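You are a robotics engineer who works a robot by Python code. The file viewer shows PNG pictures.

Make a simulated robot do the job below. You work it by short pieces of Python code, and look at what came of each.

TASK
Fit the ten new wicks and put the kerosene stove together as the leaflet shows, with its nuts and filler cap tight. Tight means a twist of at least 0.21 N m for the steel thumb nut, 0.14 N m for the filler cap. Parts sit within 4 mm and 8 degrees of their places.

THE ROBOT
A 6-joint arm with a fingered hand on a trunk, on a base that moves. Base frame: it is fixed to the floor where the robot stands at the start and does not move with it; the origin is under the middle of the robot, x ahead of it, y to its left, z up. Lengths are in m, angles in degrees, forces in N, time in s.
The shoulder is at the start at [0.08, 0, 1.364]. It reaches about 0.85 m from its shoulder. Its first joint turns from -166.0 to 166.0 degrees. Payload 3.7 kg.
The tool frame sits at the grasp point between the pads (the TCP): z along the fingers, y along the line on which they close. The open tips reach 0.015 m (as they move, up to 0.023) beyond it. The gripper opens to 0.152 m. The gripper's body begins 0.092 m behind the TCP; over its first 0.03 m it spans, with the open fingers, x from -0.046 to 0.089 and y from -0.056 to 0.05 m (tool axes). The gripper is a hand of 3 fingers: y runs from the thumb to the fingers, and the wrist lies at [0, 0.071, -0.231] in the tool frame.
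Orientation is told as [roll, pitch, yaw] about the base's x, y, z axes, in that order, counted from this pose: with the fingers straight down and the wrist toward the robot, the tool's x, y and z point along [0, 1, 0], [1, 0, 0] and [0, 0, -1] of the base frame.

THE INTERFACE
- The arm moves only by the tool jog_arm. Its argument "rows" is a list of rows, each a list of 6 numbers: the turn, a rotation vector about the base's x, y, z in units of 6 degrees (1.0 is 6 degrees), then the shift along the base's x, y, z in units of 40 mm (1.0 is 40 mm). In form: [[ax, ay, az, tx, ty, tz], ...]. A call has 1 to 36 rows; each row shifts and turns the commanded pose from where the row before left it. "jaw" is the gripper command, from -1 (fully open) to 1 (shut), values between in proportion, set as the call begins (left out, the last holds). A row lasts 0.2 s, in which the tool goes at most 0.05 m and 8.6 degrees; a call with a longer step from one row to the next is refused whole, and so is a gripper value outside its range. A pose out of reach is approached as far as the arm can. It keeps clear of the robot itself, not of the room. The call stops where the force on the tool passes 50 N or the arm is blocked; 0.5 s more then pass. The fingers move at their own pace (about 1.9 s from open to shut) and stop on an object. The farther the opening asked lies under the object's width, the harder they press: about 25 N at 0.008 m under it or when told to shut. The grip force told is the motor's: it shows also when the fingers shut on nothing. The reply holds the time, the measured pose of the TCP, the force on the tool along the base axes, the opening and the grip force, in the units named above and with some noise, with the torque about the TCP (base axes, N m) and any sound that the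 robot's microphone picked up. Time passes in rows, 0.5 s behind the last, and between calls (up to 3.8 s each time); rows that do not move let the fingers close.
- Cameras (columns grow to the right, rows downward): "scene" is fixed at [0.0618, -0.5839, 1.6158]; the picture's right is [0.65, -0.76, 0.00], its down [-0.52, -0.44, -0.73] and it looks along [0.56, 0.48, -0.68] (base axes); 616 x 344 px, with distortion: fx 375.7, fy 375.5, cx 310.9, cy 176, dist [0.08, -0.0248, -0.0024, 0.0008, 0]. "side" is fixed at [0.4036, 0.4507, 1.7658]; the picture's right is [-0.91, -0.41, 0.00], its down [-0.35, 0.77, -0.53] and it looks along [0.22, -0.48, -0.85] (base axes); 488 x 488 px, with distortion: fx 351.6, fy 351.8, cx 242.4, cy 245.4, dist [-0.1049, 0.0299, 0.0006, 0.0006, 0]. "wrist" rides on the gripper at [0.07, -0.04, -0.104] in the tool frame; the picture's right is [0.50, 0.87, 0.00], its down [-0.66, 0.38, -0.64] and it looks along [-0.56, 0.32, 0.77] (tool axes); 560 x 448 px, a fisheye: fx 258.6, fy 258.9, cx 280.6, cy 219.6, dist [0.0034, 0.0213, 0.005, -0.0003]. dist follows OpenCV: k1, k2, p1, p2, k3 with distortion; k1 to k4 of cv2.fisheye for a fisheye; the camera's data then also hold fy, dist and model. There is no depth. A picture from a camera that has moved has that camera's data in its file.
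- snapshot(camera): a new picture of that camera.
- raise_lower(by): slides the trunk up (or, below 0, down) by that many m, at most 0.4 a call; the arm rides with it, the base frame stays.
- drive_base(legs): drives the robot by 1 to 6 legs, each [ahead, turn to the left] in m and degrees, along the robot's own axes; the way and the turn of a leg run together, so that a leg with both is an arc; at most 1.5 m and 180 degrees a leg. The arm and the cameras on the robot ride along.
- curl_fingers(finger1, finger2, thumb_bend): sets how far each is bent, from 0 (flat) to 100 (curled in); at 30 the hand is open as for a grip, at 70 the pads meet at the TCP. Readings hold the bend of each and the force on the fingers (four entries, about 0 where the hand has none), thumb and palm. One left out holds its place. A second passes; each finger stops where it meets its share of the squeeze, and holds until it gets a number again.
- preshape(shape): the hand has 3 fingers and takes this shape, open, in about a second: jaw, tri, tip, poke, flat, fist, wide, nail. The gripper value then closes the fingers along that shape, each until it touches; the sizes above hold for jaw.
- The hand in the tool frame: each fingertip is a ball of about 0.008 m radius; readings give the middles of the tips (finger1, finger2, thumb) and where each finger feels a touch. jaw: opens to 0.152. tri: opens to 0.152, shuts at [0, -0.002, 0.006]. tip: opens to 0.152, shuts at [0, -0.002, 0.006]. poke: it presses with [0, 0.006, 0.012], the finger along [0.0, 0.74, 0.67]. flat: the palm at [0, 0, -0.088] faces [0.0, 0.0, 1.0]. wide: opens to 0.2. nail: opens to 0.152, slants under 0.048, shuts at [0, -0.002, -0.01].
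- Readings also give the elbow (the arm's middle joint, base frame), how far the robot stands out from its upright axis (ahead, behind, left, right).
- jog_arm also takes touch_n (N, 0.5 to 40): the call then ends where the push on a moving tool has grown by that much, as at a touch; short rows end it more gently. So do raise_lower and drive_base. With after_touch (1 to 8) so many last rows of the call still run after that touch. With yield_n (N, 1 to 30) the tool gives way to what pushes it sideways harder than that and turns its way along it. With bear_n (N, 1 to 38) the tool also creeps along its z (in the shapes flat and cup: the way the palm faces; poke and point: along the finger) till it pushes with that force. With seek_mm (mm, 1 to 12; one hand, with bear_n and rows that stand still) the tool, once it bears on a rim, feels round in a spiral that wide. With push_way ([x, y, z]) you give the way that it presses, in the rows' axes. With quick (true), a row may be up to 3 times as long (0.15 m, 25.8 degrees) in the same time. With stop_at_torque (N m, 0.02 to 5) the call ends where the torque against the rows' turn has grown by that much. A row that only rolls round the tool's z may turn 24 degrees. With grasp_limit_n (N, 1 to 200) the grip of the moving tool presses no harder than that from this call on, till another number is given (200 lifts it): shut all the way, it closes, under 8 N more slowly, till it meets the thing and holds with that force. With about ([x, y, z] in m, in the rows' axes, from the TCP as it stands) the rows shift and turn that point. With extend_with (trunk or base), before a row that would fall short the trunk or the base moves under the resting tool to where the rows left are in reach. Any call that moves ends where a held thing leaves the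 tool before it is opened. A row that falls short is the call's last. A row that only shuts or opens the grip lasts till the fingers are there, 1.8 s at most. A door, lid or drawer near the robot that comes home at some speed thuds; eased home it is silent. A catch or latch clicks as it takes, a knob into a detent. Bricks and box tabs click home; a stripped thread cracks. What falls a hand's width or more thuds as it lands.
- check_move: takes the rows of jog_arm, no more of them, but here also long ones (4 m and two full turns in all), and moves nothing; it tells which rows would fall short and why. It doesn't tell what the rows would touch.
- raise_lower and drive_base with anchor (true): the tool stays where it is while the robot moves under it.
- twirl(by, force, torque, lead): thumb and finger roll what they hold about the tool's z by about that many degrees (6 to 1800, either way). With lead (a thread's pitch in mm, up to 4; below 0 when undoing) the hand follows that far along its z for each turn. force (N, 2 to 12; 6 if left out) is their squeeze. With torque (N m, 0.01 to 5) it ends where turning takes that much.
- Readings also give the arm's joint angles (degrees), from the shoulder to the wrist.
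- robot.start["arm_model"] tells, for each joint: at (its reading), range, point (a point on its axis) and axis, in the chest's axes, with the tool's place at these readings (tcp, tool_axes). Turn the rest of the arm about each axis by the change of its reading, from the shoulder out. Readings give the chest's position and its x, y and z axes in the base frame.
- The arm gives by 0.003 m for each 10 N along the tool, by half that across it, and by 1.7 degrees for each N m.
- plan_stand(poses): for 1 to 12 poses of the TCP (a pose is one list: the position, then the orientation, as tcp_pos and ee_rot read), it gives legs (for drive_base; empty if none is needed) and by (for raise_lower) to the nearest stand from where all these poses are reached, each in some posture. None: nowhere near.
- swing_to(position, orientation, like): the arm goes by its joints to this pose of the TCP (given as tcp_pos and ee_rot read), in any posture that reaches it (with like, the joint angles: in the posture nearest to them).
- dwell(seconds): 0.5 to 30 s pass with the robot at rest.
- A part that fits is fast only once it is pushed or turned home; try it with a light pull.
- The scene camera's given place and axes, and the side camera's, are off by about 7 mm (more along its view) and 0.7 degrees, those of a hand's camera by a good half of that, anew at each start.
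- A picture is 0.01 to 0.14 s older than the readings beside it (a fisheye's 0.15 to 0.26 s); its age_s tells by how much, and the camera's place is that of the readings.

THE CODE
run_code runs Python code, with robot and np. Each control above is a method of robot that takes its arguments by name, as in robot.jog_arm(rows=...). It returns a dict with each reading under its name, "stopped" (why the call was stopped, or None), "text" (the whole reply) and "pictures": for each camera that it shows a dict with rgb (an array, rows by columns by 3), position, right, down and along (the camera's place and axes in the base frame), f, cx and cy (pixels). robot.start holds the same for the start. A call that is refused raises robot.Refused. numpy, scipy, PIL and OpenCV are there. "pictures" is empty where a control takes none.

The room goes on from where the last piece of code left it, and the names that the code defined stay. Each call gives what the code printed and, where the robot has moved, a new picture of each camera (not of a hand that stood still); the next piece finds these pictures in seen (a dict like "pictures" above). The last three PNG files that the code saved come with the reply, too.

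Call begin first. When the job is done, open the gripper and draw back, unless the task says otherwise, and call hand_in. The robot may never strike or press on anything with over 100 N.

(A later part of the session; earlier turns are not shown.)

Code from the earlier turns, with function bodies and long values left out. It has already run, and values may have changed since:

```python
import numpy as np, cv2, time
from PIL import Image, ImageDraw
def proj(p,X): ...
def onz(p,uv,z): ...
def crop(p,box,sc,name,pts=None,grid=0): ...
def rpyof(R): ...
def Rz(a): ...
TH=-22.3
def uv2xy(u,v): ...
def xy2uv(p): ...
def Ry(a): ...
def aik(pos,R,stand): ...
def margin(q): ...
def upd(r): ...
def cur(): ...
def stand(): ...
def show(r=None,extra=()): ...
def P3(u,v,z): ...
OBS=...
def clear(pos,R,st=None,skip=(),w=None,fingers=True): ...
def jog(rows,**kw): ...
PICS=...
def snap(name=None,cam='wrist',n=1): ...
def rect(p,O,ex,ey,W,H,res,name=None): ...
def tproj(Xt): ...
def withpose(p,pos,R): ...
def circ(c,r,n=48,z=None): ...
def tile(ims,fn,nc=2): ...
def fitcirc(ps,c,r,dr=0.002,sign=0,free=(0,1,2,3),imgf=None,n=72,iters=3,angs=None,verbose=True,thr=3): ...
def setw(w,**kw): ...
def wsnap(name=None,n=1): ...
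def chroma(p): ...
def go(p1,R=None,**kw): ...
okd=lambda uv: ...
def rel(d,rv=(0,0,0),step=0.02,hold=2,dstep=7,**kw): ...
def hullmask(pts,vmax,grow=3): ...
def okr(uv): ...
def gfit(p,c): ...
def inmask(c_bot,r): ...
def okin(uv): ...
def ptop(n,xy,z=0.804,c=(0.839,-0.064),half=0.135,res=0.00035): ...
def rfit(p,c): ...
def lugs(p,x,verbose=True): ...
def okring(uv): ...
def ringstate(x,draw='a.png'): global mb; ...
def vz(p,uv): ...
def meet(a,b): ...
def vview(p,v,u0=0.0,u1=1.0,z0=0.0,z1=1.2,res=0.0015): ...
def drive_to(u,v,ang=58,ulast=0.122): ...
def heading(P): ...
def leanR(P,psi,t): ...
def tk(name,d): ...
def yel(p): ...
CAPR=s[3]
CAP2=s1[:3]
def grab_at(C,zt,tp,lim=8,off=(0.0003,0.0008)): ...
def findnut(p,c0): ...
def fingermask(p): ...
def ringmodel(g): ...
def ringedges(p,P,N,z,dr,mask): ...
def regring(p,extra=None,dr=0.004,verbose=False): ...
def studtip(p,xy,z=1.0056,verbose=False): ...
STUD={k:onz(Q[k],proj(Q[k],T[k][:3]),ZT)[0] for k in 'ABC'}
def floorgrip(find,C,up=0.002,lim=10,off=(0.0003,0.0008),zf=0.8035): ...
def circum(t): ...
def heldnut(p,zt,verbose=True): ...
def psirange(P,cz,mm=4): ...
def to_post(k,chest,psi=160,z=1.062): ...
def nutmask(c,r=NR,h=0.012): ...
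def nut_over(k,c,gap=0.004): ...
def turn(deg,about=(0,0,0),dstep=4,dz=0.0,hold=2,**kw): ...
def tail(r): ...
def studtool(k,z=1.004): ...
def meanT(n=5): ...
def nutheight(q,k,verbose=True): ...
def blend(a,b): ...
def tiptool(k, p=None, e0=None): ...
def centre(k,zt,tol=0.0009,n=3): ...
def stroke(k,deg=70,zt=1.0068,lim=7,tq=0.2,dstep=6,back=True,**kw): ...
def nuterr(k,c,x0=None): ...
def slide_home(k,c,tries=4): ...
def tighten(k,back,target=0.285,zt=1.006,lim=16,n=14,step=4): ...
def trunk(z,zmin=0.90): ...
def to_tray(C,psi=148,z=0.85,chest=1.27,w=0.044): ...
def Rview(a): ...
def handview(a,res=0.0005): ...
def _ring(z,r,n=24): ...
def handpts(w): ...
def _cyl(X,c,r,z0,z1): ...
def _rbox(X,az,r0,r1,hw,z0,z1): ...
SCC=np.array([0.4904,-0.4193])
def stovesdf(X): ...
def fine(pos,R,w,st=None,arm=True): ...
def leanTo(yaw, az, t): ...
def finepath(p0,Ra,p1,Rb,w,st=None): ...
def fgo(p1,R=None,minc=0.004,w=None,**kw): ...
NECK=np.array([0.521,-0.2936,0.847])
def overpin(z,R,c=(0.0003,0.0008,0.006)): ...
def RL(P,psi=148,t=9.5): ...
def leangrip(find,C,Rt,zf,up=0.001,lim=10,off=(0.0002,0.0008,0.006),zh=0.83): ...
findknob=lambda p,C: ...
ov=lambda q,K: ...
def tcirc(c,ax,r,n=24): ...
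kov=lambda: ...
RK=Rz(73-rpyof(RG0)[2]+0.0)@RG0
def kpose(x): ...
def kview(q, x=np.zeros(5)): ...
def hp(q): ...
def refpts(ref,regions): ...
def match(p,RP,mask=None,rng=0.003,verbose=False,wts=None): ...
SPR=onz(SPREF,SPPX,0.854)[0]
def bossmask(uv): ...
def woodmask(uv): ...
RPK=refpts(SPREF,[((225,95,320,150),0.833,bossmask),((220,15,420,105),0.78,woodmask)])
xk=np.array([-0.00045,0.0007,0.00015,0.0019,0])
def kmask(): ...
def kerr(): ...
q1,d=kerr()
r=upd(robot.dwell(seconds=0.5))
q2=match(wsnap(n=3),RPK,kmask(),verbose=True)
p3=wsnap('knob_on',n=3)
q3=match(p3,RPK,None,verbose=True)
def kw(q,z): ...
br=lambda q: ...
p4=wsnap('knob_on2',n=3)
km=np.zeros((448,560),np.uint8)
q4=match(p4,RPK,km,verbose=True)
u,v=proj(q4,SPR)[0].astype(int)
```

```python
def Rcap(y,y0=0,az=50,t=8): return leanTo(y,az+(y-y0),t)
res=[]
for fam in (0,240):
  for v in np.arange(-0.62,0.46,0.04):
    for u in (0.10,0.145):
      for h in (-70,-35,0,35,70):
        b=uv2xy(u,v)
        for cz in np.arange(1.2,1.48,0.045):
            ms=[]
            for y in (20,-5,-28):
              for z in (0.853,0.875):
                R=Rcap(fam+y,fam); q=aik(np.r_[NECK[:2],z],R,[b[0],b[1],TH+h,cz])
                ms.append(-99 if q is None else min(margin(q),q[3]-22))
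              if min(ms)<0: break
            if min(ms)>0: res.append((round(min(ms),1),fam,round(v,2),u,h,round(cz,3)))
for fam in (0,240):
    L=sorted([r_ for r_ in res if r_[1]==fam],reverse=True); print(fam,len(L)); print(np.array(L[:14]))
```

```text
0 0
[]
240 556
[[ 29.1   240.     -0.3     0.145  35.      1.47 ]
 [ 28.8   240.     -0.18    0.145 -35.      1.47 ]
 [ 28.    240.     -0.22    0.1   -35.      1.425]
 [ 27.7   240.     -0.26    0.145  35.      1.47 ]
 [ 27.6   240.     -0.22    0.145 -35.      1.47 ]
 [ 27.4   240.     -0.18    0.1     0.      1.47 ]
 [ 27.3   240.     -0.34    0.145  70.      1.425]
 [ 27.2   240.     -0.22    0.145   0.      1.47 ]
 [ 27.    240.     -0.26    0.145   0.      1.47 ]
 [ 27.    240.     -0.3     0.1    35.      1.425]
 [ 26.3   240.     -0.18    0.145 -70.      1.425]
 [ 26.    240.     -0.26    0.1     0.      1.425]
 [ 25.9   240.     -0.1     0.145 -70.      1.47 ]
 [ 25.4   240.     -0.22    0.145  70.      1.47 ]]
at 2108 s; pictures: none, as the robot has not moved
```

```python
for u,v,h in ((0.12,-0.14,0),(0.12,-0.18,0),(0.12,-0.22,0)):
  b=uv2xy(u,v)
  for cz in (1.40,1.47):
    print(u,v,cz,[(y,)+tuple(round(x,3) if not isinstance(x,str) else x for x in fine(np.r_[NECK[:2],0.86],Rcap(y,240),0.036,[b[0],b[1],TH+h,cz])[:3]) for y in (258,240,215)])
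  sh=b+Rz(TH+h)[:2,0]*0.08; hd=np.degrees(np.arctan2(*(CAP2[:2]-sh)[::-1]))
  for cz in (1.1,1.15,1.2):
    y=hd-155; print('   pick',cz,clear(np.r_[CAP2[:2],0.807],leanTo(y,y+170,8),[b[0],b[1],TH+h,cz],skip=('table',)))
PF=np.array([0.86,-0.03,1.22]); print(xy2uv(PF))
for psi in range(150,-151,-30): print(psi,clear(PF,leanR(PF,psi,55)))
```

```text
0.12 -0.14 1.4 [(258, np.float64(12.333), 0.004, 'postA:finger'), (240, np.float64(20.791), 0.006, 'tabA:palm'), (215, np.float64(31.946), 0.002, 'drum:finger')]
0.12 -0.14 1.47 [(258, np.float64(25.992), 0.004, 'postA:finger'), (240, np.float64(34.257), 0.006, 'tabA:palm'), (215, np.float64(45.868), 0.002, 'drum:finger')]
   pick 1.1 (np.float64(14.542802333394377), 0.06682992798473225, 'rack:22', array([-37.9974,  57.2944,   0.    ,  62.5843,  15.1202, -91.1177, 157.4572]))
   pick 1.15 (np.float64(16.39404103707139), 0.06682992798473225, 'rack:22', array([-37.9974,  53.6535,   0.    ,  59.1467,  15.1946, -84.2848, 155.606 ]))
   pick 1.2 (np.float64(18.658907619972496), 0.06682992798473225, 'rack:22', array([-37.9974,  51.3086,   0.    ,  53.0729,  15.5801, -76.1668, 153.3411]))
0.12 -0.18 1.4 [(258, np.float64(15.697), 0.004, 'postA:finger'), (240, np.float64(24.086), 0.006, 'tabA:palm'), (215, np.float64(34.783), 0.002, 'drum:finger')]
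0.12 -0.18 1.47 [(258, np.float64(29.445), 0.004, 'postA:finger'), (240, np.float64(37.725), 0.006, 'tabA:palm'), (215, np.float64(44.665), 0.002, 'drum:finger')]
   pick 1.1 (np.float64(16.51920639844758), 0.0676585965944576, 'rack:22', array([-40.9743,  63.5977,   0.    ,  48.3778,  15.1689, -83.4642, 155.4808]))
   pick 1.15 (np.float64(18.54886452117836), 0.0676585965944576, 'rack:22', array([-40.9743,  60.7494,   0.    ,  43.6737,  15.5283, -76.1804, 153.4511]))
   pick 1.2 (np.float64(21.50916915277415), 0.0676585965944576, 'rack:22', array([-40.9743,  60.1711,   0.    ,  34.0709,  16.4818, -66.3915, 150.4908]))
0.12 -0.22 1.4 [(258, np.float64(19.321), 0.004, 'postA:finger'), (240, np.float64(27.558), 0.006, 'tabA:palm'), (215, np.float64(32.799), 0.002, 'drum:finger')]
0.12 -0.22 1.47 [(258, np.float64(33.318), 0.004, 'postA:finger'), (240, np.float64(41.008), 0.006, 'tabA:palm'), (215, np.float64(39.356), 0.002, 'drum:finger')]
   pick 1.1 (-99, -1, 'reach', None)
   pick 1.15 (-99, -1, 'reach', None)
   pick 1.2 (-99, -1, 'reach', None)
[0.8071 0.2986]
150 (np.float64(45.55161091156779), 0.19601696926887263, 'leaflet:16', array([ -23.4845,   25.6594,    0.    ,  100.428 ,  -37.3645,  -41.421 , -126.4484]))
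120 (np.float64(49.19581087920933), 0.21048760854951903, 'leaflet:16', array([-26.7559,  29.9839,   0.    ,  97.8042, -48.8459, -62.324 , -96.7035]))
90 (np.float64(31.746136765519054), 0.21331752341794374, 'leaflet:28', array([-27.5791,  35.6021,   0.    ,  94.1999, -47.5988, -83.2539, -75.0764]))
60 (np.float64(13.983864914340032), 0.19735565255056564, 'leaflet:28', array([ -26.0487,   40.957 ,    0.    ,   90.5583,  -38.4085, -101.0161,  -53.6152]))
30 (np.float64(1.5910768712971475), 0.19601696926887263, 'leaflet:28', array([ -22.7643,   44.7455,    0.    ,   87.8596,  -21.9651, -113.4089,  -28.7285]))
0 (np.float64(-2.9789817810199395), 0.21048760854951903, 'leaflet:28', array([ -18.5555,   46.1084,    0.    ,   86.8637,   -0.0052, -117.979 ,   -0.0076]))
-30 (np.float64(1.5860522943104058), 0.21331752341794374, 'leaflet:22', array([ -14.3469,   44.7437,    0.    ,   87.8609,   21.9565, -113.4139,   28.7151]))
-60 (np.float64(13.97585282794681), 0.19735565255056564, 'leaflet:22', array([ -11.0635,   40.9538,    0.    ,   90.5605,   38.4033, -101.0241,   53.6049]))
-90 (np.float64(31.73728475885376), 0.19601696926887263, 'leaflet:22', array([ -9.5345,  35.5982,   0.    ,  94.2024,  47.5965, -83.2627,  75.0681]))
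-120 (np.float64(49.193618497413595), 0.21048760854951903, 'leaflet:22', array([-10.3594,  29.9804,   0.    ,  97.8064,  48.8465, -62.3322,  96.695 ]))
-150 (np.float64(45.56378059282447), 0.21331752341794374, 'leaflet:16', array([-13.6322,  25.6573,   0.    , 100.4293,  37.3701, -41.4268, 126.4362]))
at 2108 s; pictures: none, as the robot has not moved
```

```python
M=[0.62,-0.40,1.20]; go(M,leanR(M,150,15),hold=0); PF=np.array([0.87,-0.03,1.22])
go(PF,leanR(PF,150,66),hold=0)
for psi in range(120,-151,-30): go(PF,leanR(PF,psi,66),hold=0)
M=np.r_[uv2xy(0.70,0.10),1.15]; go(M,leanR(M,-150,8)); show(extra=('elbow','stands out','chest position'))
```

```text
t 2130.0 tcp [0.6876, -0.1726, 1.1509] [4.0, 7.0, -170.2] F [0.3, -0.4, 0.0] T [0.01, -0.01, 0.01] w 0.0371 g 0.1 q [4.4, 30.4, 0.0, 109.4, 22.2, -96.5, 155.1] stop: None ('elbow', [0.4144, -0.0933, 1.1914]) ('stands out', [0.65, 0.268, 0.304, 0.304]) ('chest position', [0.1525, 0.0255, 1.4695])
at 2130 s; pictures: scene, wrist, side
```

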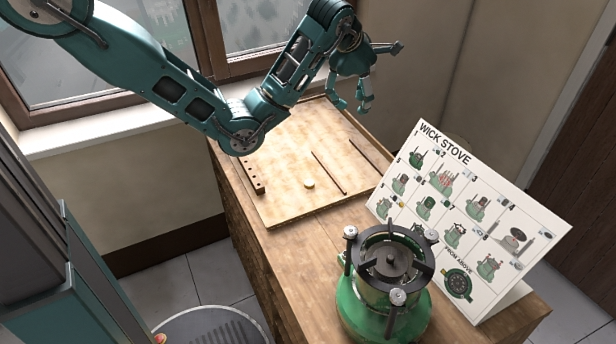

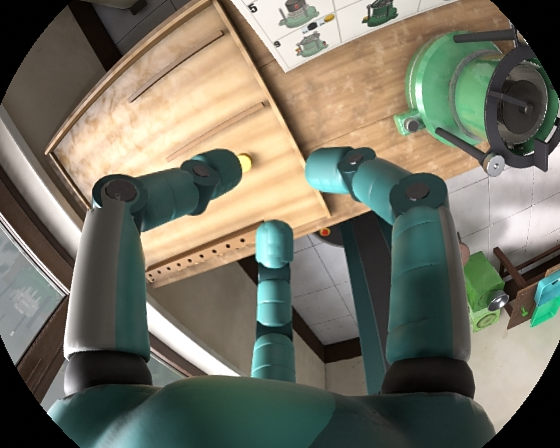

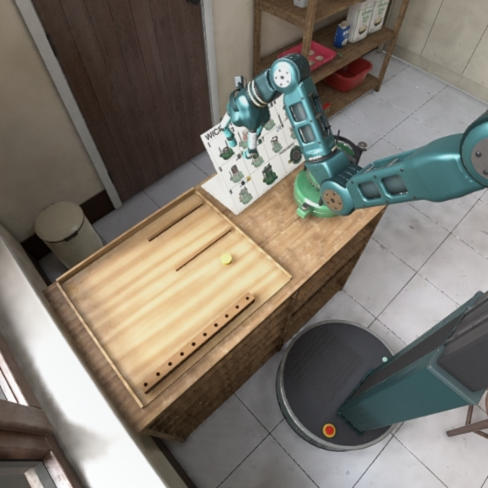

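```python
p=wsnap(n=3); d1=snap(cam='side',n=2)
def floormap(q,z=0.0,res=0.004):
    im=Image.fromarray(rect(q,P3(-1.2,0.6,z),Rz(TH)@[1,0,0],Rz(TH)@[0,-1,0],1.8-1e-9,1.8-1e-9,res)); dr=ImageDraw.Draw(im)
    for u,v in ((0.132,0.08),(-0.03,0.08),(0.122,-0.15)):
        x,y=(u+1.2)/res,(0.6-v)/res; r=0.268/res; dr.ellipse([x-r,y-r,x+r,y+r],outline=(255,0,0))
    return im
tile([floormap(p),floormap(d1),crop(p,(380,150,560,380),2,None)],'a.png',3)
```

```text
at 2130 s; pictures: a.png
```

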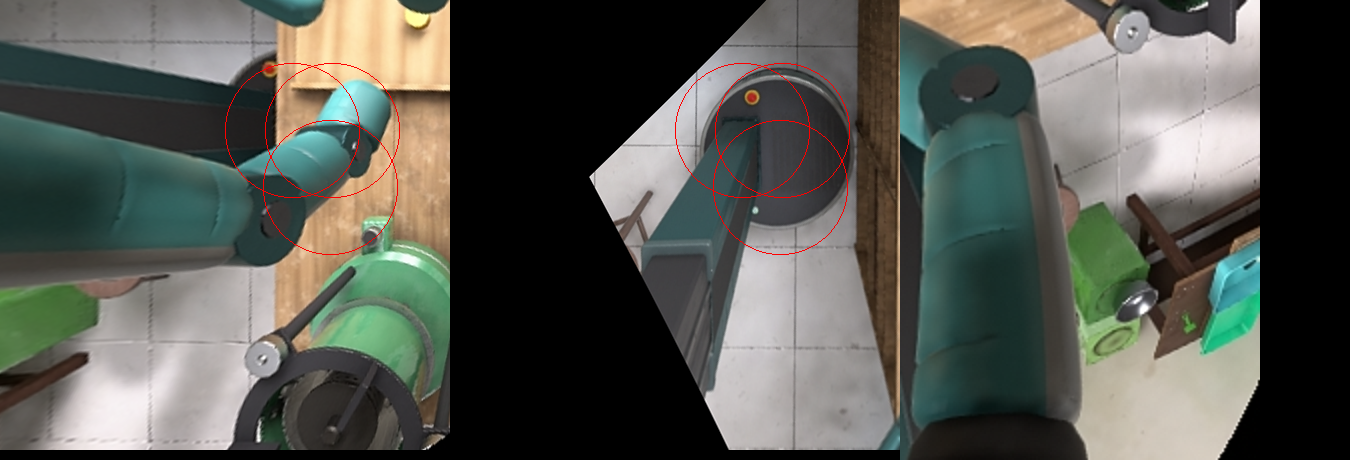

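```python
drive_to(0.122,-0.15); show(extra=('chest position',)); st=stand()
for y in (258,240,215): print(y,fine(np.r_[NECK[:2],0.86],Rcap(y,240),0.036))
```

```text
[[-0.1540505552821346, 0], [0, -59.517954294012014], [0.2729325296478432, 0], [0, 58.0]]
None [ 0.1269 -0.1583] [0.0574, -0.1946, np.float64(-23.947944979359914), 1.4697]
t 2138.3 tcp [0.5799, -0.4222, 1.1489] [3.9, 7.0, -173.3] F [-0.3, 1.0, -0.1] T [0.01, 0.04, -0.01] w 0.0371 g 0.0 q [4.4, 30.3, 0.0, 109.5, 22.2, -96.4, 155.0] stop: None ('chest position', [0.0574, -0.1946, 1.4697])
258 (np.float64(27.00322147466052), 0.004357901791926093, 'postA:finger', array([ -8.771 ,  19.1678,   0.    ,  65.1499,  32.0222, -87.9968,  85.1074]))
240 (np.float64(35.39054787238517), 0.0062225832348886375, 'tabA:palm', array([ -8.6904,  16.7099,   0.    ,  68.9292,  31.8695, -79.6095, 101.0273]))
215 (np.float64(46.85761204458697), 0.0018412378432367347, 'drum:finger', array([ -9.521 ,  13.6356,   0.    ,  73.4658,  26.6953, -68.0769, 125.1424]))
at 2138 s; pictures: scene, wrist, side
```

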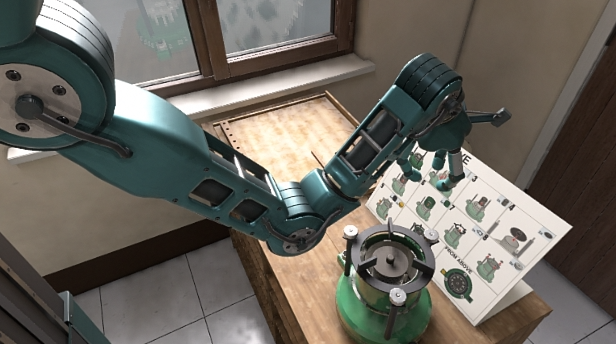

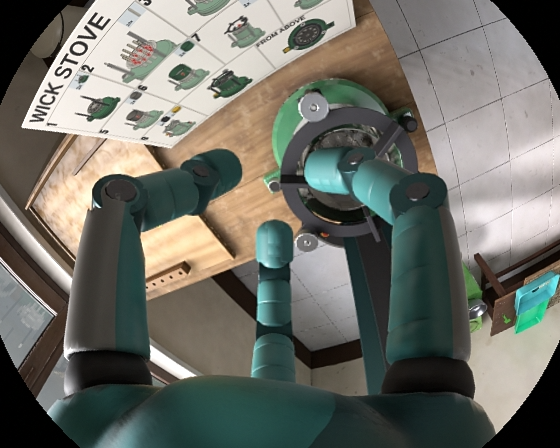

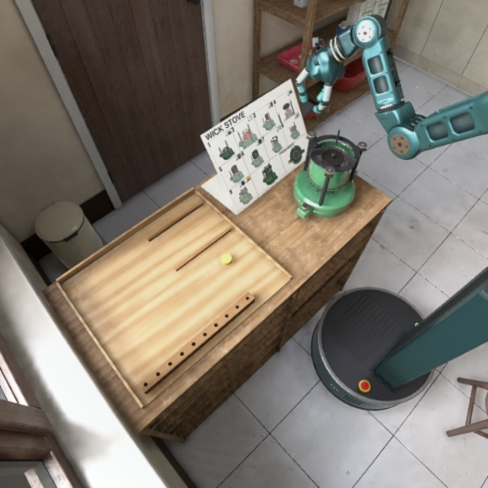

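```python
R=Rcap(240,240,az=48,t=8.5); setw(0.04)
fgo([0.575,-0.27,1.10],leanTo(215,30,6),hold=0); fgo([0.548,-0.255,1.06],R,hold=0); fgo([0.548,-0.255,0.93],R,step=0.02); pa=wsnap('nk0',n=3)
fgo([0.58,-0.265,0.875],leanTo(250,40,3),step=0.012); pb=wsnap('nk1',n=3)
fgo([0.53,-0.283,0.895],R,step=0.01,touch_n=3); pc=wsnap('nk2',n=3); show()
ims=[]
for q in (pa,pb,pc):
    u,v=proj(q,NECK)[0].astype(int); ims.append(crop(br(q),(u-45,v-55,u+45,v+35),6,None,proj(q,circ(NECK,0.011,16)))); print(u,v)
tile(ims,'a.png',3)
```

```text
t 2148.4 tcp [0.5302, -0.2824, 0.8945] [-1.7, -8.5, -120.1] F [-0.2, 0.7, 0.2] T [0.01, 0.0, 0.02] w 0.0406 g 0.1 q [-11.0, 17.2, 0.0, 76.0, 30.5, -85.2, 107.4] stop: None
311 156
297 240
281 160
at 2148 s; pictures: scene, wrist, side, a.png
```

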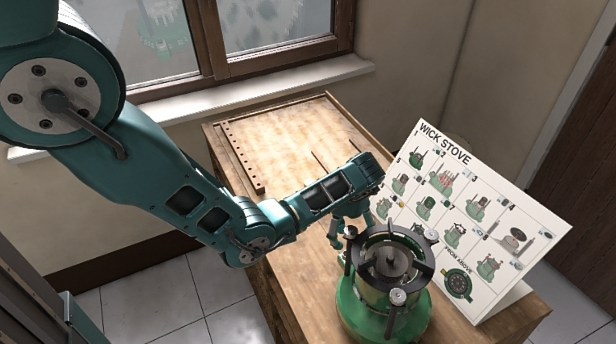

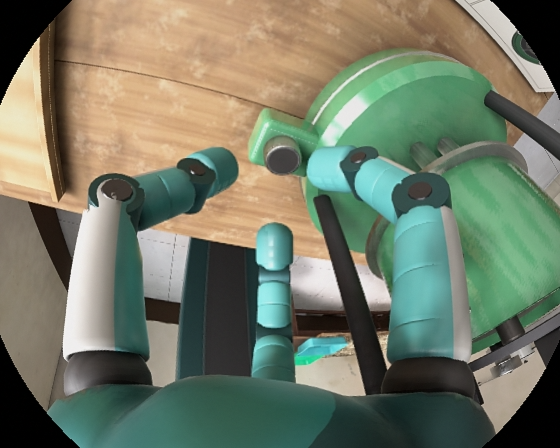

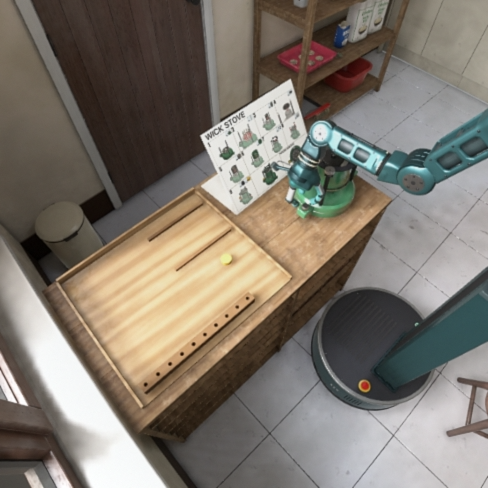

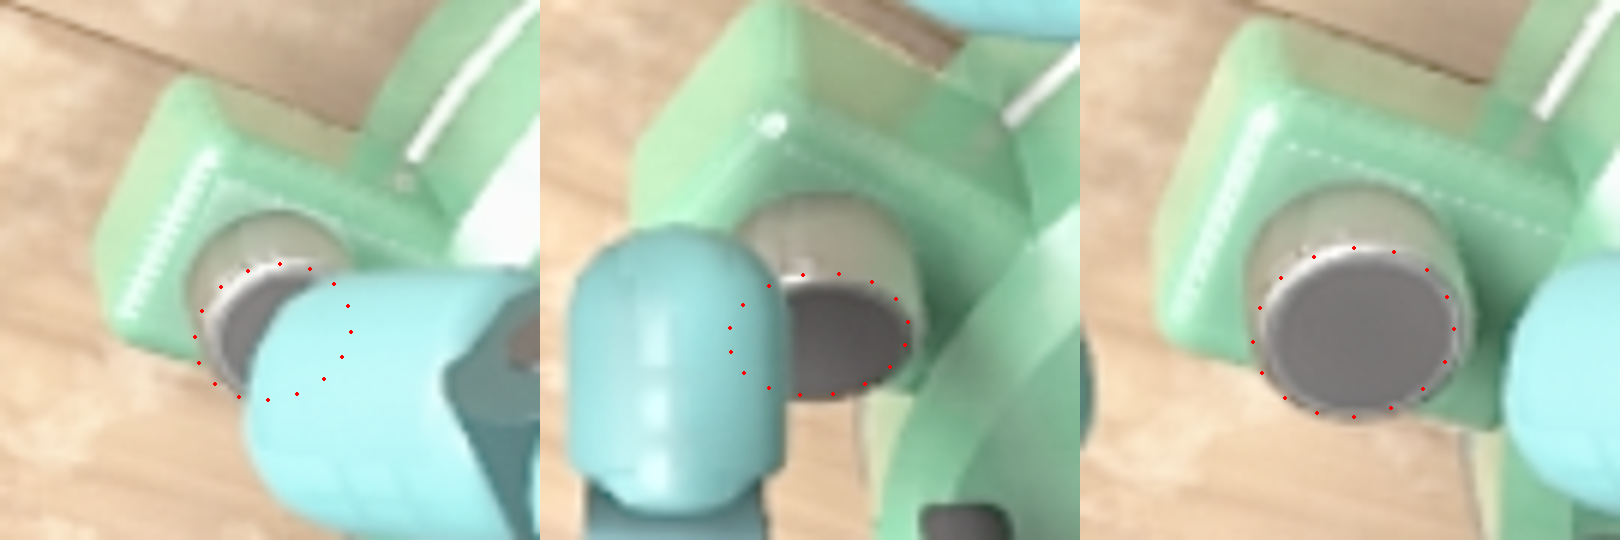

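```python
nk=fitcirc([pc,pb],NECK,0.0098,dr=0.002,sign=1); nk2=fitcirc([pc],NECK,0.0098,dr=0.002,sign=1,free=(0,1,3))
ims=[crop(br(pc),(290,150,370,230),7,None,proj(pc,[np.r_[STUD['A'][:2],z] for z in np.arange(0.83,0.86,0.005)]))]
for z in (0.832,0.834,0.836): 
    b=fitcirc([pc],np.r_[nk2[:2],z],0.0118,dr=0.002,sign=0,free=(3,),imgf=chroma,angs=np.arange(-50,60,4.),verbose=False); print(z,b[3].round(4))
ims.append(crop(br(pc),(240,110,320,190),7,None,proj(pc,np.vstack([circ(nk2[:3],0.0118,24),circ(nk2[:3],0.0118,24,z=0.834)]))))
NECK=nk2[:3].copy()
def overneck(z,R,c=(0.0002,0.0008,0.006)): return np.r_[(NECK-R@np.array(c))[:2],z]
r=fgo(overneck(0.872,R),R,step=0.004,touch_n=2.5,minc=0.001); pd=wsnap('nk3',n=3); show(extra=('mean force',))
ims.append(crop(br(pd),(235,130,315,210),7,None,proj(pd,circ(NECK,0.0098,24))))
tile(ims,'a.png',3)
```

```text
circ [ 0.52   -0.2946  0.8473  0.011 ] n 144 med 0.283
circ [ 0.5198 -0.2939  0.847   0.0107] n 72 med 0.286
0.832 0.0125
0.834 0.0135
0.836 0.0145
t 2150.6 tcp [0.5209, -0.2931, 0.8734] [-2.1, -8.5, -119.8] F [-0.3, 0.5, -0.1] T [-0.02, -0.04, -0.03] w 0.0406 g 0.0 q [-9.2, 16.7, 0.0, 71.9, 31.2, -82.5, 103.3] stop: None ('mean force', [0.02, -0.17, -0.13])
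at 2151 s; pictures: scene, wrist, side, a.png
```

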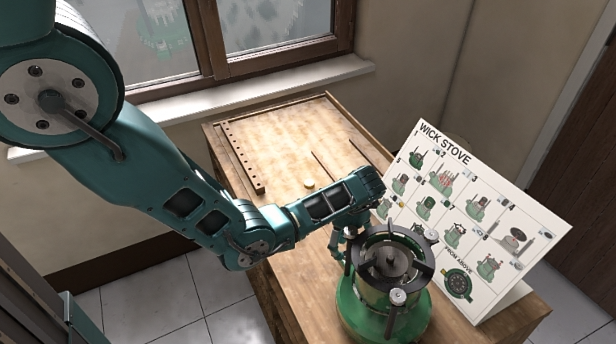

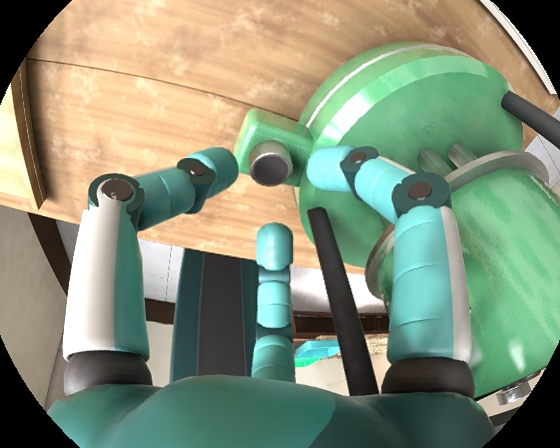

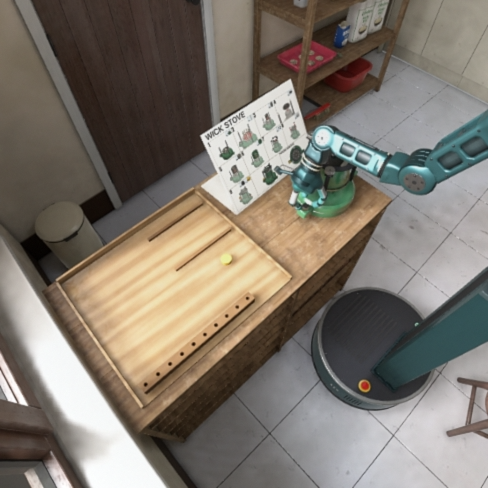

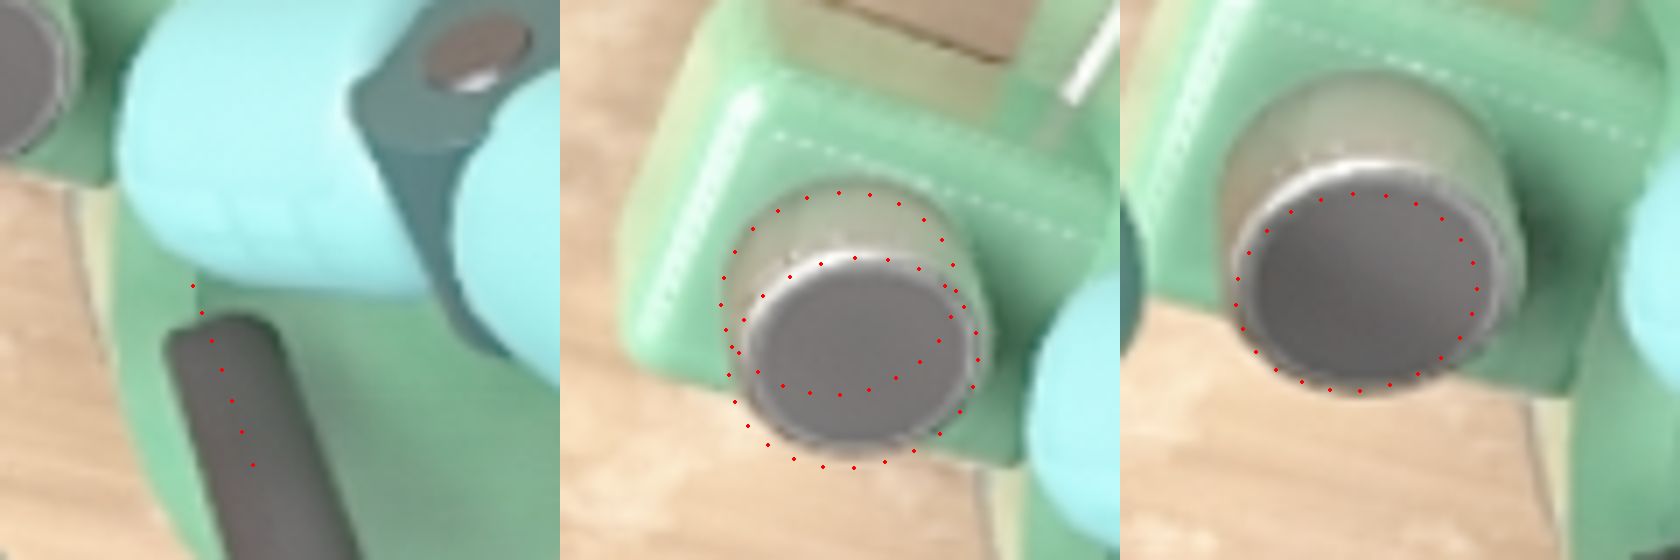

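```python
f=fitcirc([pd],NECK,0.0104,dr=0.0025,sign=1,free=(0,1,3)); f=fitcirc([pd],f[:3],f[3],dr=0.001,sign=1,free=(0,1,3)); NREF=pd; NKR=f[:3].copy()
im=crop(br(pd),(235,130,315,210),7,None,proj(pd,np.vstack([circ(NKR,f[3],24),circ(NKR,0.0122,24,z=0.833)])))
def nbmask(uv):
    X=onz(NREF,uv,0.831); U=(X-np.r_[NKR[:2],0])@Rz(76); return (U[:,0]>-0.03)&(U[:,0]<0.03)&(abs(U[:,1])<0.03)&(np.hypot(U[:,0],U[:,1])>0.013)&(uv[:,1]<143)
def nwmask(uv):
    X=onz(NREF,uv,0.78); U=X@Rz(TH); return (U[:,0]>0.435)&(np.hypot(*(X[:,:2]-SCC).T)>0.125)&(U[:,1]<0.06)&(uv[:,1]<108)&(U[:,0]<0.75)
RPN=refpts(NREF,[((225,105,315,145),0.831,nbmask),((130,20,340,108),0.78,nwmask)])
for k in ('nk0','nk2'):
    q=match(PICS[k],RPN,verbose=True); print(fitcirc([q],NKR,f[3],dr=0.0015,sign=1,free=(0,1),verbose=False)[:2]-NKR[:2])
import types
_old=stovesdf
def stovesdf(X):
    D=_old(X); r=np.hypot(X[:,0]-SCC[0],X[:,1]-SCC[1]); zs=np.interp(r,[0,0.05,0.094,0.100,0.108],[0.856,0.853,0.8425,0.840,0.832])
    D['tank']=np.where(r<0.108,(X[:,2]-zs)*0.92,np.hypot(r-0.108,np.maximum(X[:,2]-0.832,0))); return D
setw(0.044); R=cur()[1]
r=fgo(overneck(0.852,R),R,step=0.004,touch_n=2.5,minc=0.001); show(extra=('mean force',))
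ab=R@[0,0,0.006]; ab[2]=0
for y in (258,252,245,230,220,215,210): print(y,fine(cur()[0],Rz(y-240)@R,0.044)[:3])
r=turn(15,ab,dstep=2,stop_at_torque=0.08); show(extra=('mean force','finger forces')); pe=wsnap()
if not r['stopped']: r=turn(-38,Rz(15)@ab,dstep=2,stop_at_torque=0.08); show(extra=('mean force','finger forces'))
pf=wsnap(); tile([im,crop(pe,(200,60,560,380),1.7,None),crop(pf,(200,60,560,380),1.7,None)],'a.png',3)
```

```text
circ [ 0.5201 -0.2944  0.847   0.0107] n 72 med 0.254
circ [ 0.5202 -0.2943  0.847   0.0107] n 72 med 0.246
match [-0.77  0.51 -2.56] [0.46 0.87] [2755, 15199]
[-0.0012 -0.0019]
match [-0.48  1.05 -0.4 ] [0.83 0.95] [2755, 15199]
[-0.0001 -0.0006]
t 2153.1 tcp [0.5209, -0.2914, 0.8527] [-2.1, -8.5, -119.8] F [-0.7, -0.2, 0.0] T [0.0, 0.0, 0.0] w 0.0442 g 0.0 q [-9.3, 17.6, 0.0, 66.0, 31.6, -78.1, 100.8] stop: None ('mean force', [0.28, 0.13, -0.25])
258 (np.float64(28.559556853181263), 0.0063703392662524515, 'postA:finger')
252 (np.float64(31.222480467783072), 0.009065696588729357, 'tank:finger')
245 (np.float64(34.402728677166266), 0.007817198925777319, 'tank:finger')
230 (np.float64(41.31323496766025), 0.004878421761398549, 'tank:finger')
220 (np.float64(45.813832766426046), 0.0021385692833156694, 'tank:finger')
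215 (np.float64(47.072429917615366), 0.0011108158061531228, 'tank:finger')
210 (np.float64(41.80831382077528), -0.0005149132081544491, 'drum:finger')
t 2155.2 tcp [0.5208, -0.2912, 0.8527] [-1.9, -8.4, -104.9] F [-0.9, 0.5, -1.0] T [0.01, -0.02, 0.02] w 0.0442 g 0.0 q [-9.5, 19.4, 0.0, 63.2, 31.8, -84.8, 87.6] stop: None ('mean force', [0.22, 0.52, 0.06]) ('finger forces', [0.1, 0.0, 0.0, 0.0, 0.1, 0.0])
t 2159.5 tcp [0.52, -0.2916, 0.8519] [-2.0, -8.4, -143.1] F [-1.0, 0.2, -0.4] T [0.01, -0.01, 0.0] w 0.0442 g 0.0 q [-9.7, 14.6, 0.0, 70.5, 27.5, -67.7, 122.9] stop: None ('mean force', [0.23, -0.37, -0.01]) ('finger forces', [0.0, 0.0, 0.0, 0.0, 0.0, 0.1])
at 2160 s; pictures: scene, wrist, side, a.png
```

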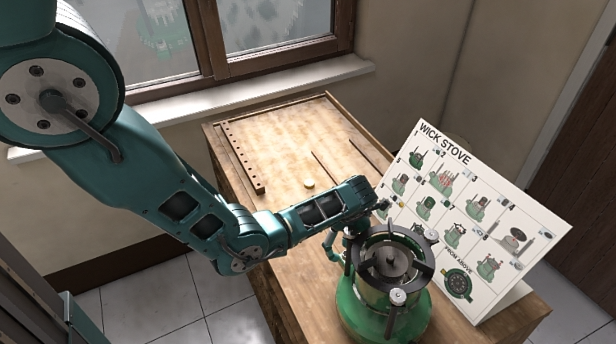

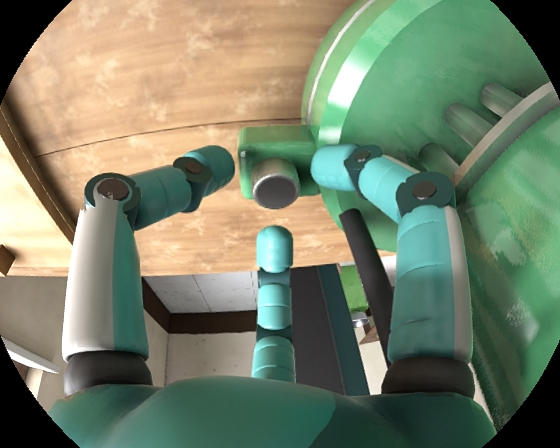

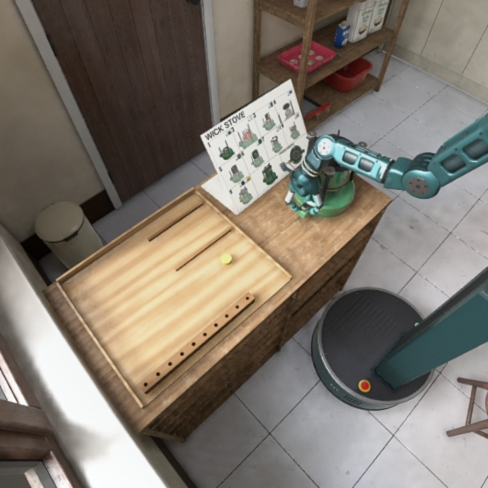

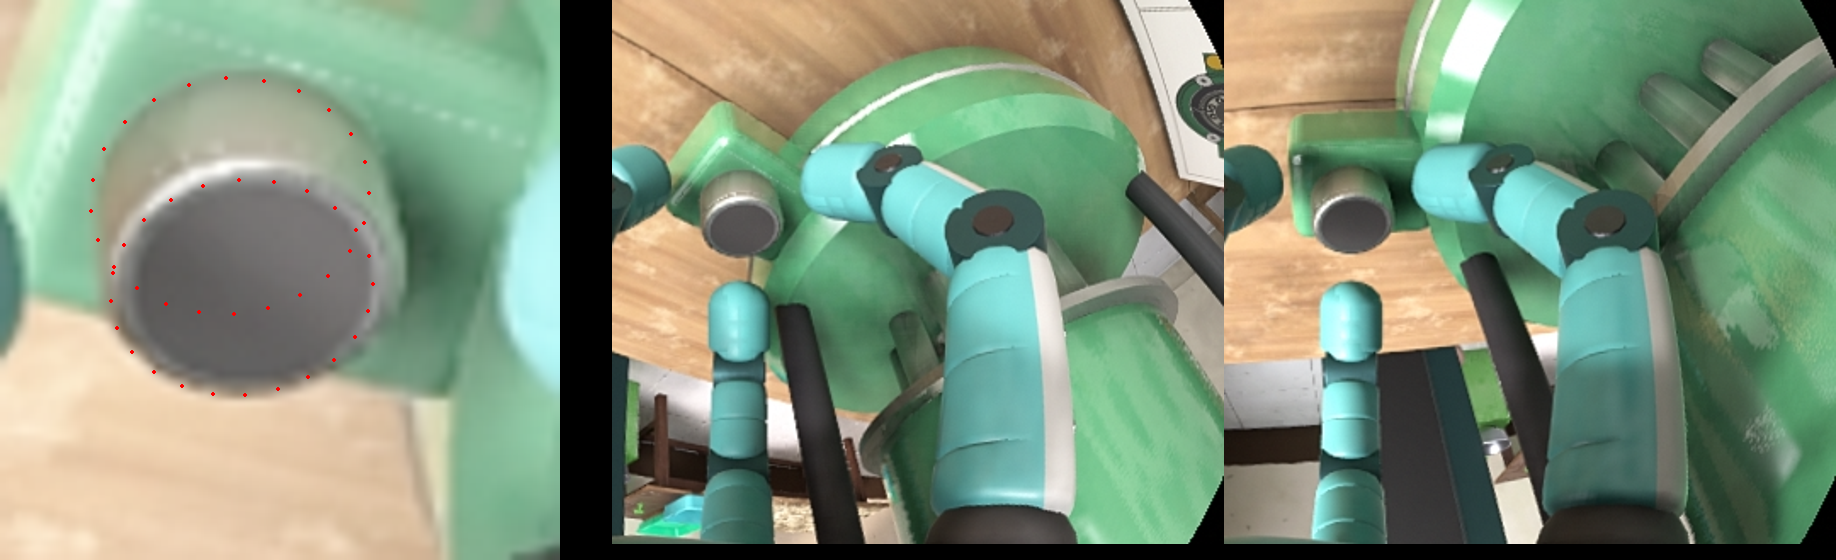

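```python
NKR=onz(NREF,proj(NREF,NKR)[0]+[1.3,-1.1],0.847)[0]; print(NKR); NECK=np.r_[(NKR[:2]+nk[:2])/2,0.847]
r=turn(23,dstep=4); R=cur()[1]
fgo(overneck(0.875,R),R,step=0.008,minc=0.001,hold=0); fgo([0.548,-0.255,0.90],R,step=0.015,minc=0.001,hold=0)
fgo([0.58,-0.18,0.93],leanTo(228,36,7),hold=0)
C=CAP2.copy(); yc=heading(C)-152; RCP=leanTo(yc,yc+168,7); print(yc,heading(C))
M=np.array([0.615,-0.085,0.98]); fgo(M,leanTo(yc-5,yc+163,7),hold=0); st=stand()
for cz in (1.17,1.2,1.25,1.3): print(cz,clear(np.r_[C[:2],0.806],RCP,[st[0],st[1],st[2],cz],skip=('table',)),fine(np.r_[M[:2],0.9],cur()[1],0.04,[st[0],st[1],st[2],cz])[:3])
show()
```

```text
[ 0.5209 -0.2951  0.847 ]
-132.0967939081375 19.90320609186251
1.17 (np.float64(21.011352095430027), 0.06690710301758351, 'rack:22', array([-41.2354,  53.8939,   0.    ,  53.7941,  17.5556, -79.3914, 150.9886])) (np.float64(5.7082928068031435), 0.10177681826805442, 'table:finger')
1.2 (np.float64(22.700354366416036), 0.06690710301758351, 'rack:22', array([-41.2354,  52.8545,   0.    ,  49.437 ,  17.941 , -74.2513, 149.2996])) (np.float64(9.686028438357297), 0.10177681826805442, 'table:finger')
1.25 (np.float64(26.517699188524745), 0.06690710301758351, 'rack:22', array([-41.2354,  53.1222,   0.    ,  38.0008,  19.318 , -63.6637, 145.4823])) (np.float64(14.34744924628771), 0.10177681826805442, 'table:finger')
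1.3 (-99, -1, 'reach', None) (np.float64(16.821290444696956), 0.10177681826805442, 'table:finger')
t 2165.9 tcp [0.6146, -0.0846, 0.9775] [-1.7, -6.7, -136.8] F [0.6, 0.4, -0.1] T [0.01, 0.03, 0.0] w 0.0443 g 0.1 q [-37.3, 31.3, 0.0, 70.7, 17.9, -73.7, 150.1] stop: None
at 2166 s; pictures: scene, wrist, side
```

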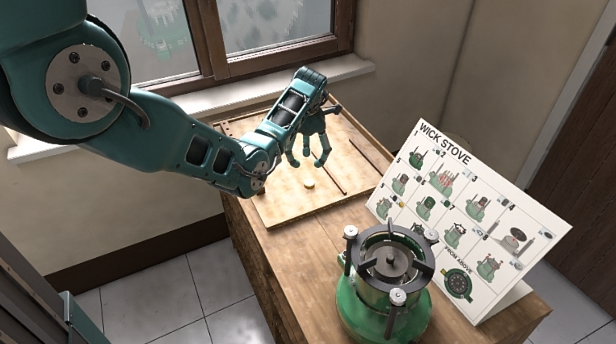

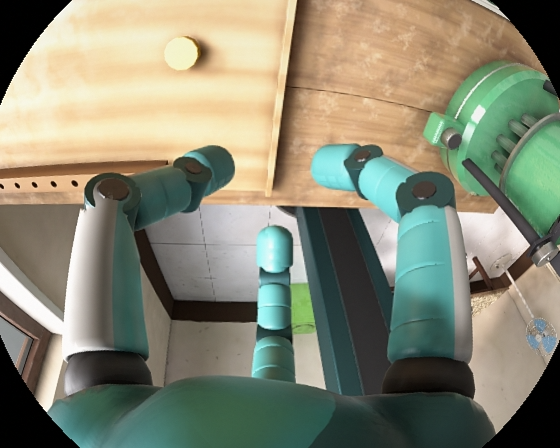

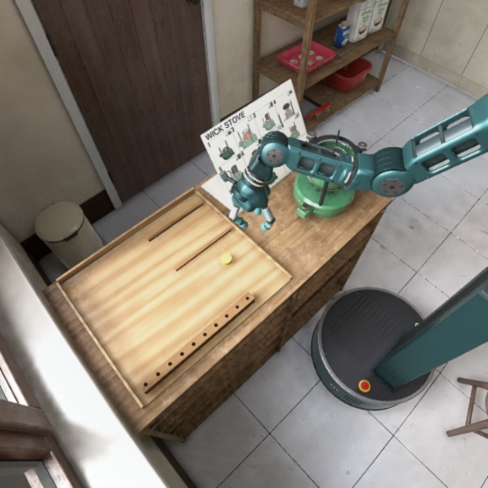

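```python
setw(0.043); fgo([0.65,-0.055,0.98],RCP,hold=0); trunk(1.22,0.90); go(np.r_[C[:2],0.85],RCP,skip=('table',))
def findcap(p,C):
    def ych(q):
        a=q['rgb'].astype(np.float32); return a[...,1]-a[...,2]
    return fitcirc([p],C,CAPR,dr=0.004,sign=-1,free=(0,1),imgf=ych,verbose=False)[:3]
p=wsnap(n=2); C=findcap(p,C); show(); print(C)
crop(p,(200,90,360,250),5,'a.png',proj(p,np.vstack([circ(C,CAPR,24),circ(C,CAPR,24,z=0.7895)])))
```

```text
t 2173.0 tcp [0.6841, -0.0275, 0.8527] [-1.6, -7.1, -131.6] F [0.0, 0.2, 0.1] T [0.01, -0.01, -0.01] w 0.0438 g 0.1 q [-41.3, 53.6, 0.0, 53.1, 17.6, -78.7, 150.5] stop: None
[ 0.6863 -0.0294  0.8036]
at 2173 s; pictures: scene, wrist, side, a.png
```

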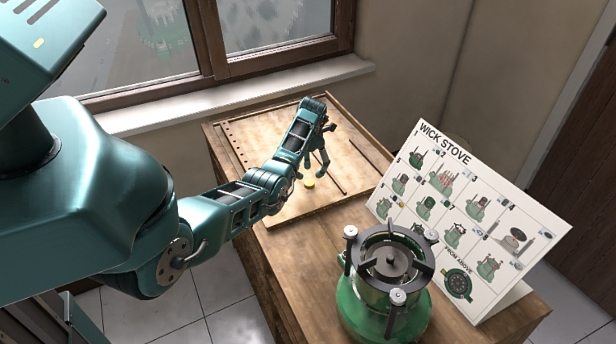

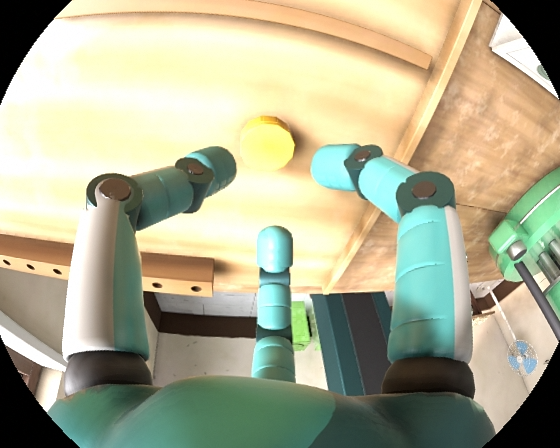

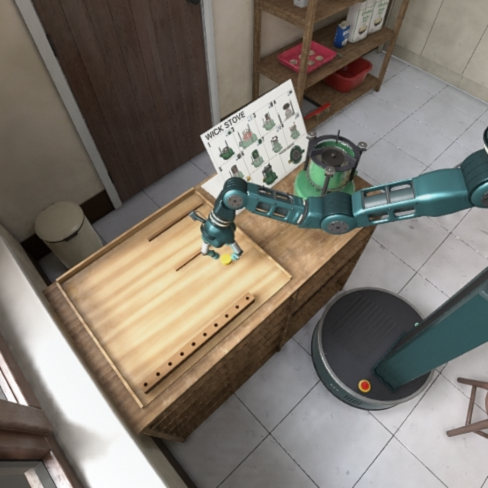

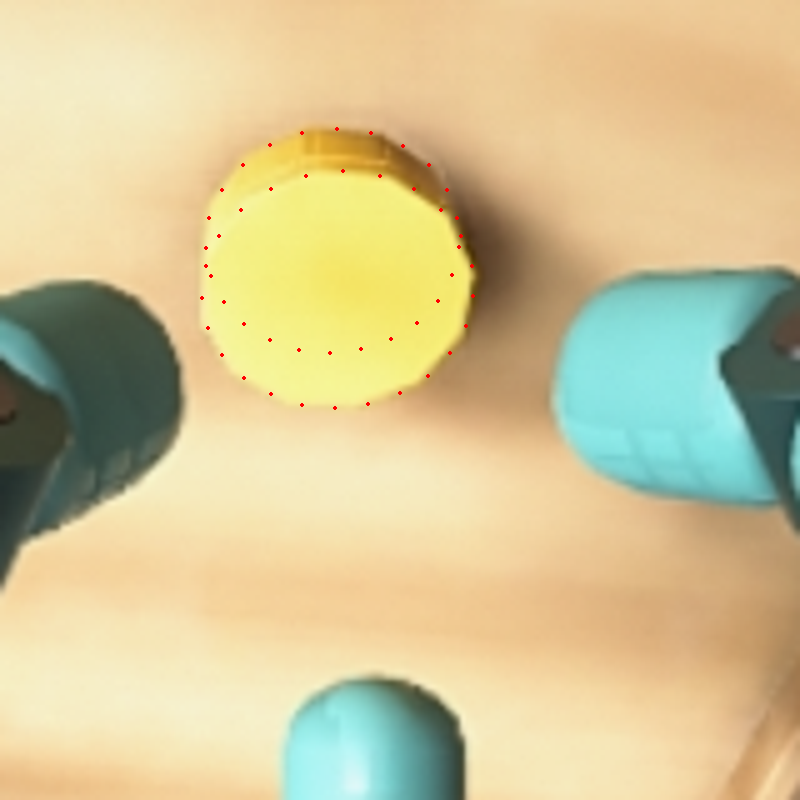

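```python
C,pre=leangrip(findcap,C,RCP,0.8072,up=0.0003,lim=8,zh=0.826); pa=wsnap(n=2); z0=(pa['tp'][2]+cur()[0][2]+pre['tp'][2])/3
qa=withpose(pa,np.r_[pa['tp'][:2],z0],pa['tR']); RG0=pa['tR']
def ych(q):
    a=q['rgb'].astype(np.float32); return a[...,1]-a[...,2]
angs=rpyof(RG0)[2]+np.concatenate([a+np.arange(-25,26,2.) for a in (0,120,240)])
C1=fitcirc([qa],C,CAPR,dr=0.003,sign=-1,free=(0,1),imgf=ych,angs=angs)[:3]
ctop=RG0.T@(C1-qa['tp']); cax=RG0.T@[0,0,-1.]; cbot=ctop+cax*0.0141; print(z0,ctop*1000,cbot*1000)
rel([0,0,0.008],step=0.004); upd(robot.dwell(seconds=2)); pb=wsnap(n=2); show(extra=('finger forces',))
cov=lambda t=None,a=None: tproj(np.vstack([tcirc(ctop if t is None else t,cax if a is None else a,CAPR,36),tcirc((ctop if t is None else t)+(cax if a is None else a)*0.0141,cax if a is None else a,CAPR,36)]))
CB=(225,140,325,235)
tile([crop(pre,CB,5.5,None),crop(pa,CB,5.5,None,cov()),crop(pb,CB,5.5,None,cov())],'a.png',3)
```

```text
off [ 1.9 -0.2] z 0.8511 tilt [ 0.1 -0.3 -0.4]
  off [-2.7 -0.8] z 0.8253 tilt [-0.1  0.1  0.2]
  off [ 0.4 -0.2] z 0.8251 tilt [-0.1  0.1  0.2]
  floor [0.6862, -0.0278, 0.8069] touch [0.0, 0.0, 0.0, 0.1, 0.9, 0.0]
t 2181.0 tcp [0.6861, -0.0278, 0.8068] [-1.5, -6.7, -132.2] F [0.5, 0.0, 0.4] T [-0.01, -0.02, 0.03] w 0.0325 g 8.4 q [-41.2, 52.6, 0.0, 45.2, 18.4, -69.8, 148.0] stop: None ('finger forces', [6.6, 6.6, 0.0, 0.0, 6.1, 0.1]) ('mean force', [-0.11, 0.19, 0.04]) ('fingertips', [[0.0198, 0.0127, 0.0058], [-0.0209, 0.0118, 0.0052], [0.0, -0.0222, 0.0043]])
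circ [ 0.6822 -0.0293  0.8036  0.0172] n 78 med 0.437
0.8065292213036702 [-1.8061  4.0362  3.4792] [-1.4375  2.3693 17.4755]
t 2183.9 tcp [0.6855, -0.0277, 0.8151] [-1.5, -6.7, -132.2] F [-1.0, -0.4, -0.6] T [-0.07, 0.01, -0.02] w 0.0323 g 7.4 q [-41.2, 52.4, 0.0, 47.2, 18.2, -71.6, 148.6] stop: None ('finger forces', [6.3, 6.5, 0.1, 0.0, 5.9, 0.0])
at 2184 s; pictures: scene, wrist, side, a.png
```

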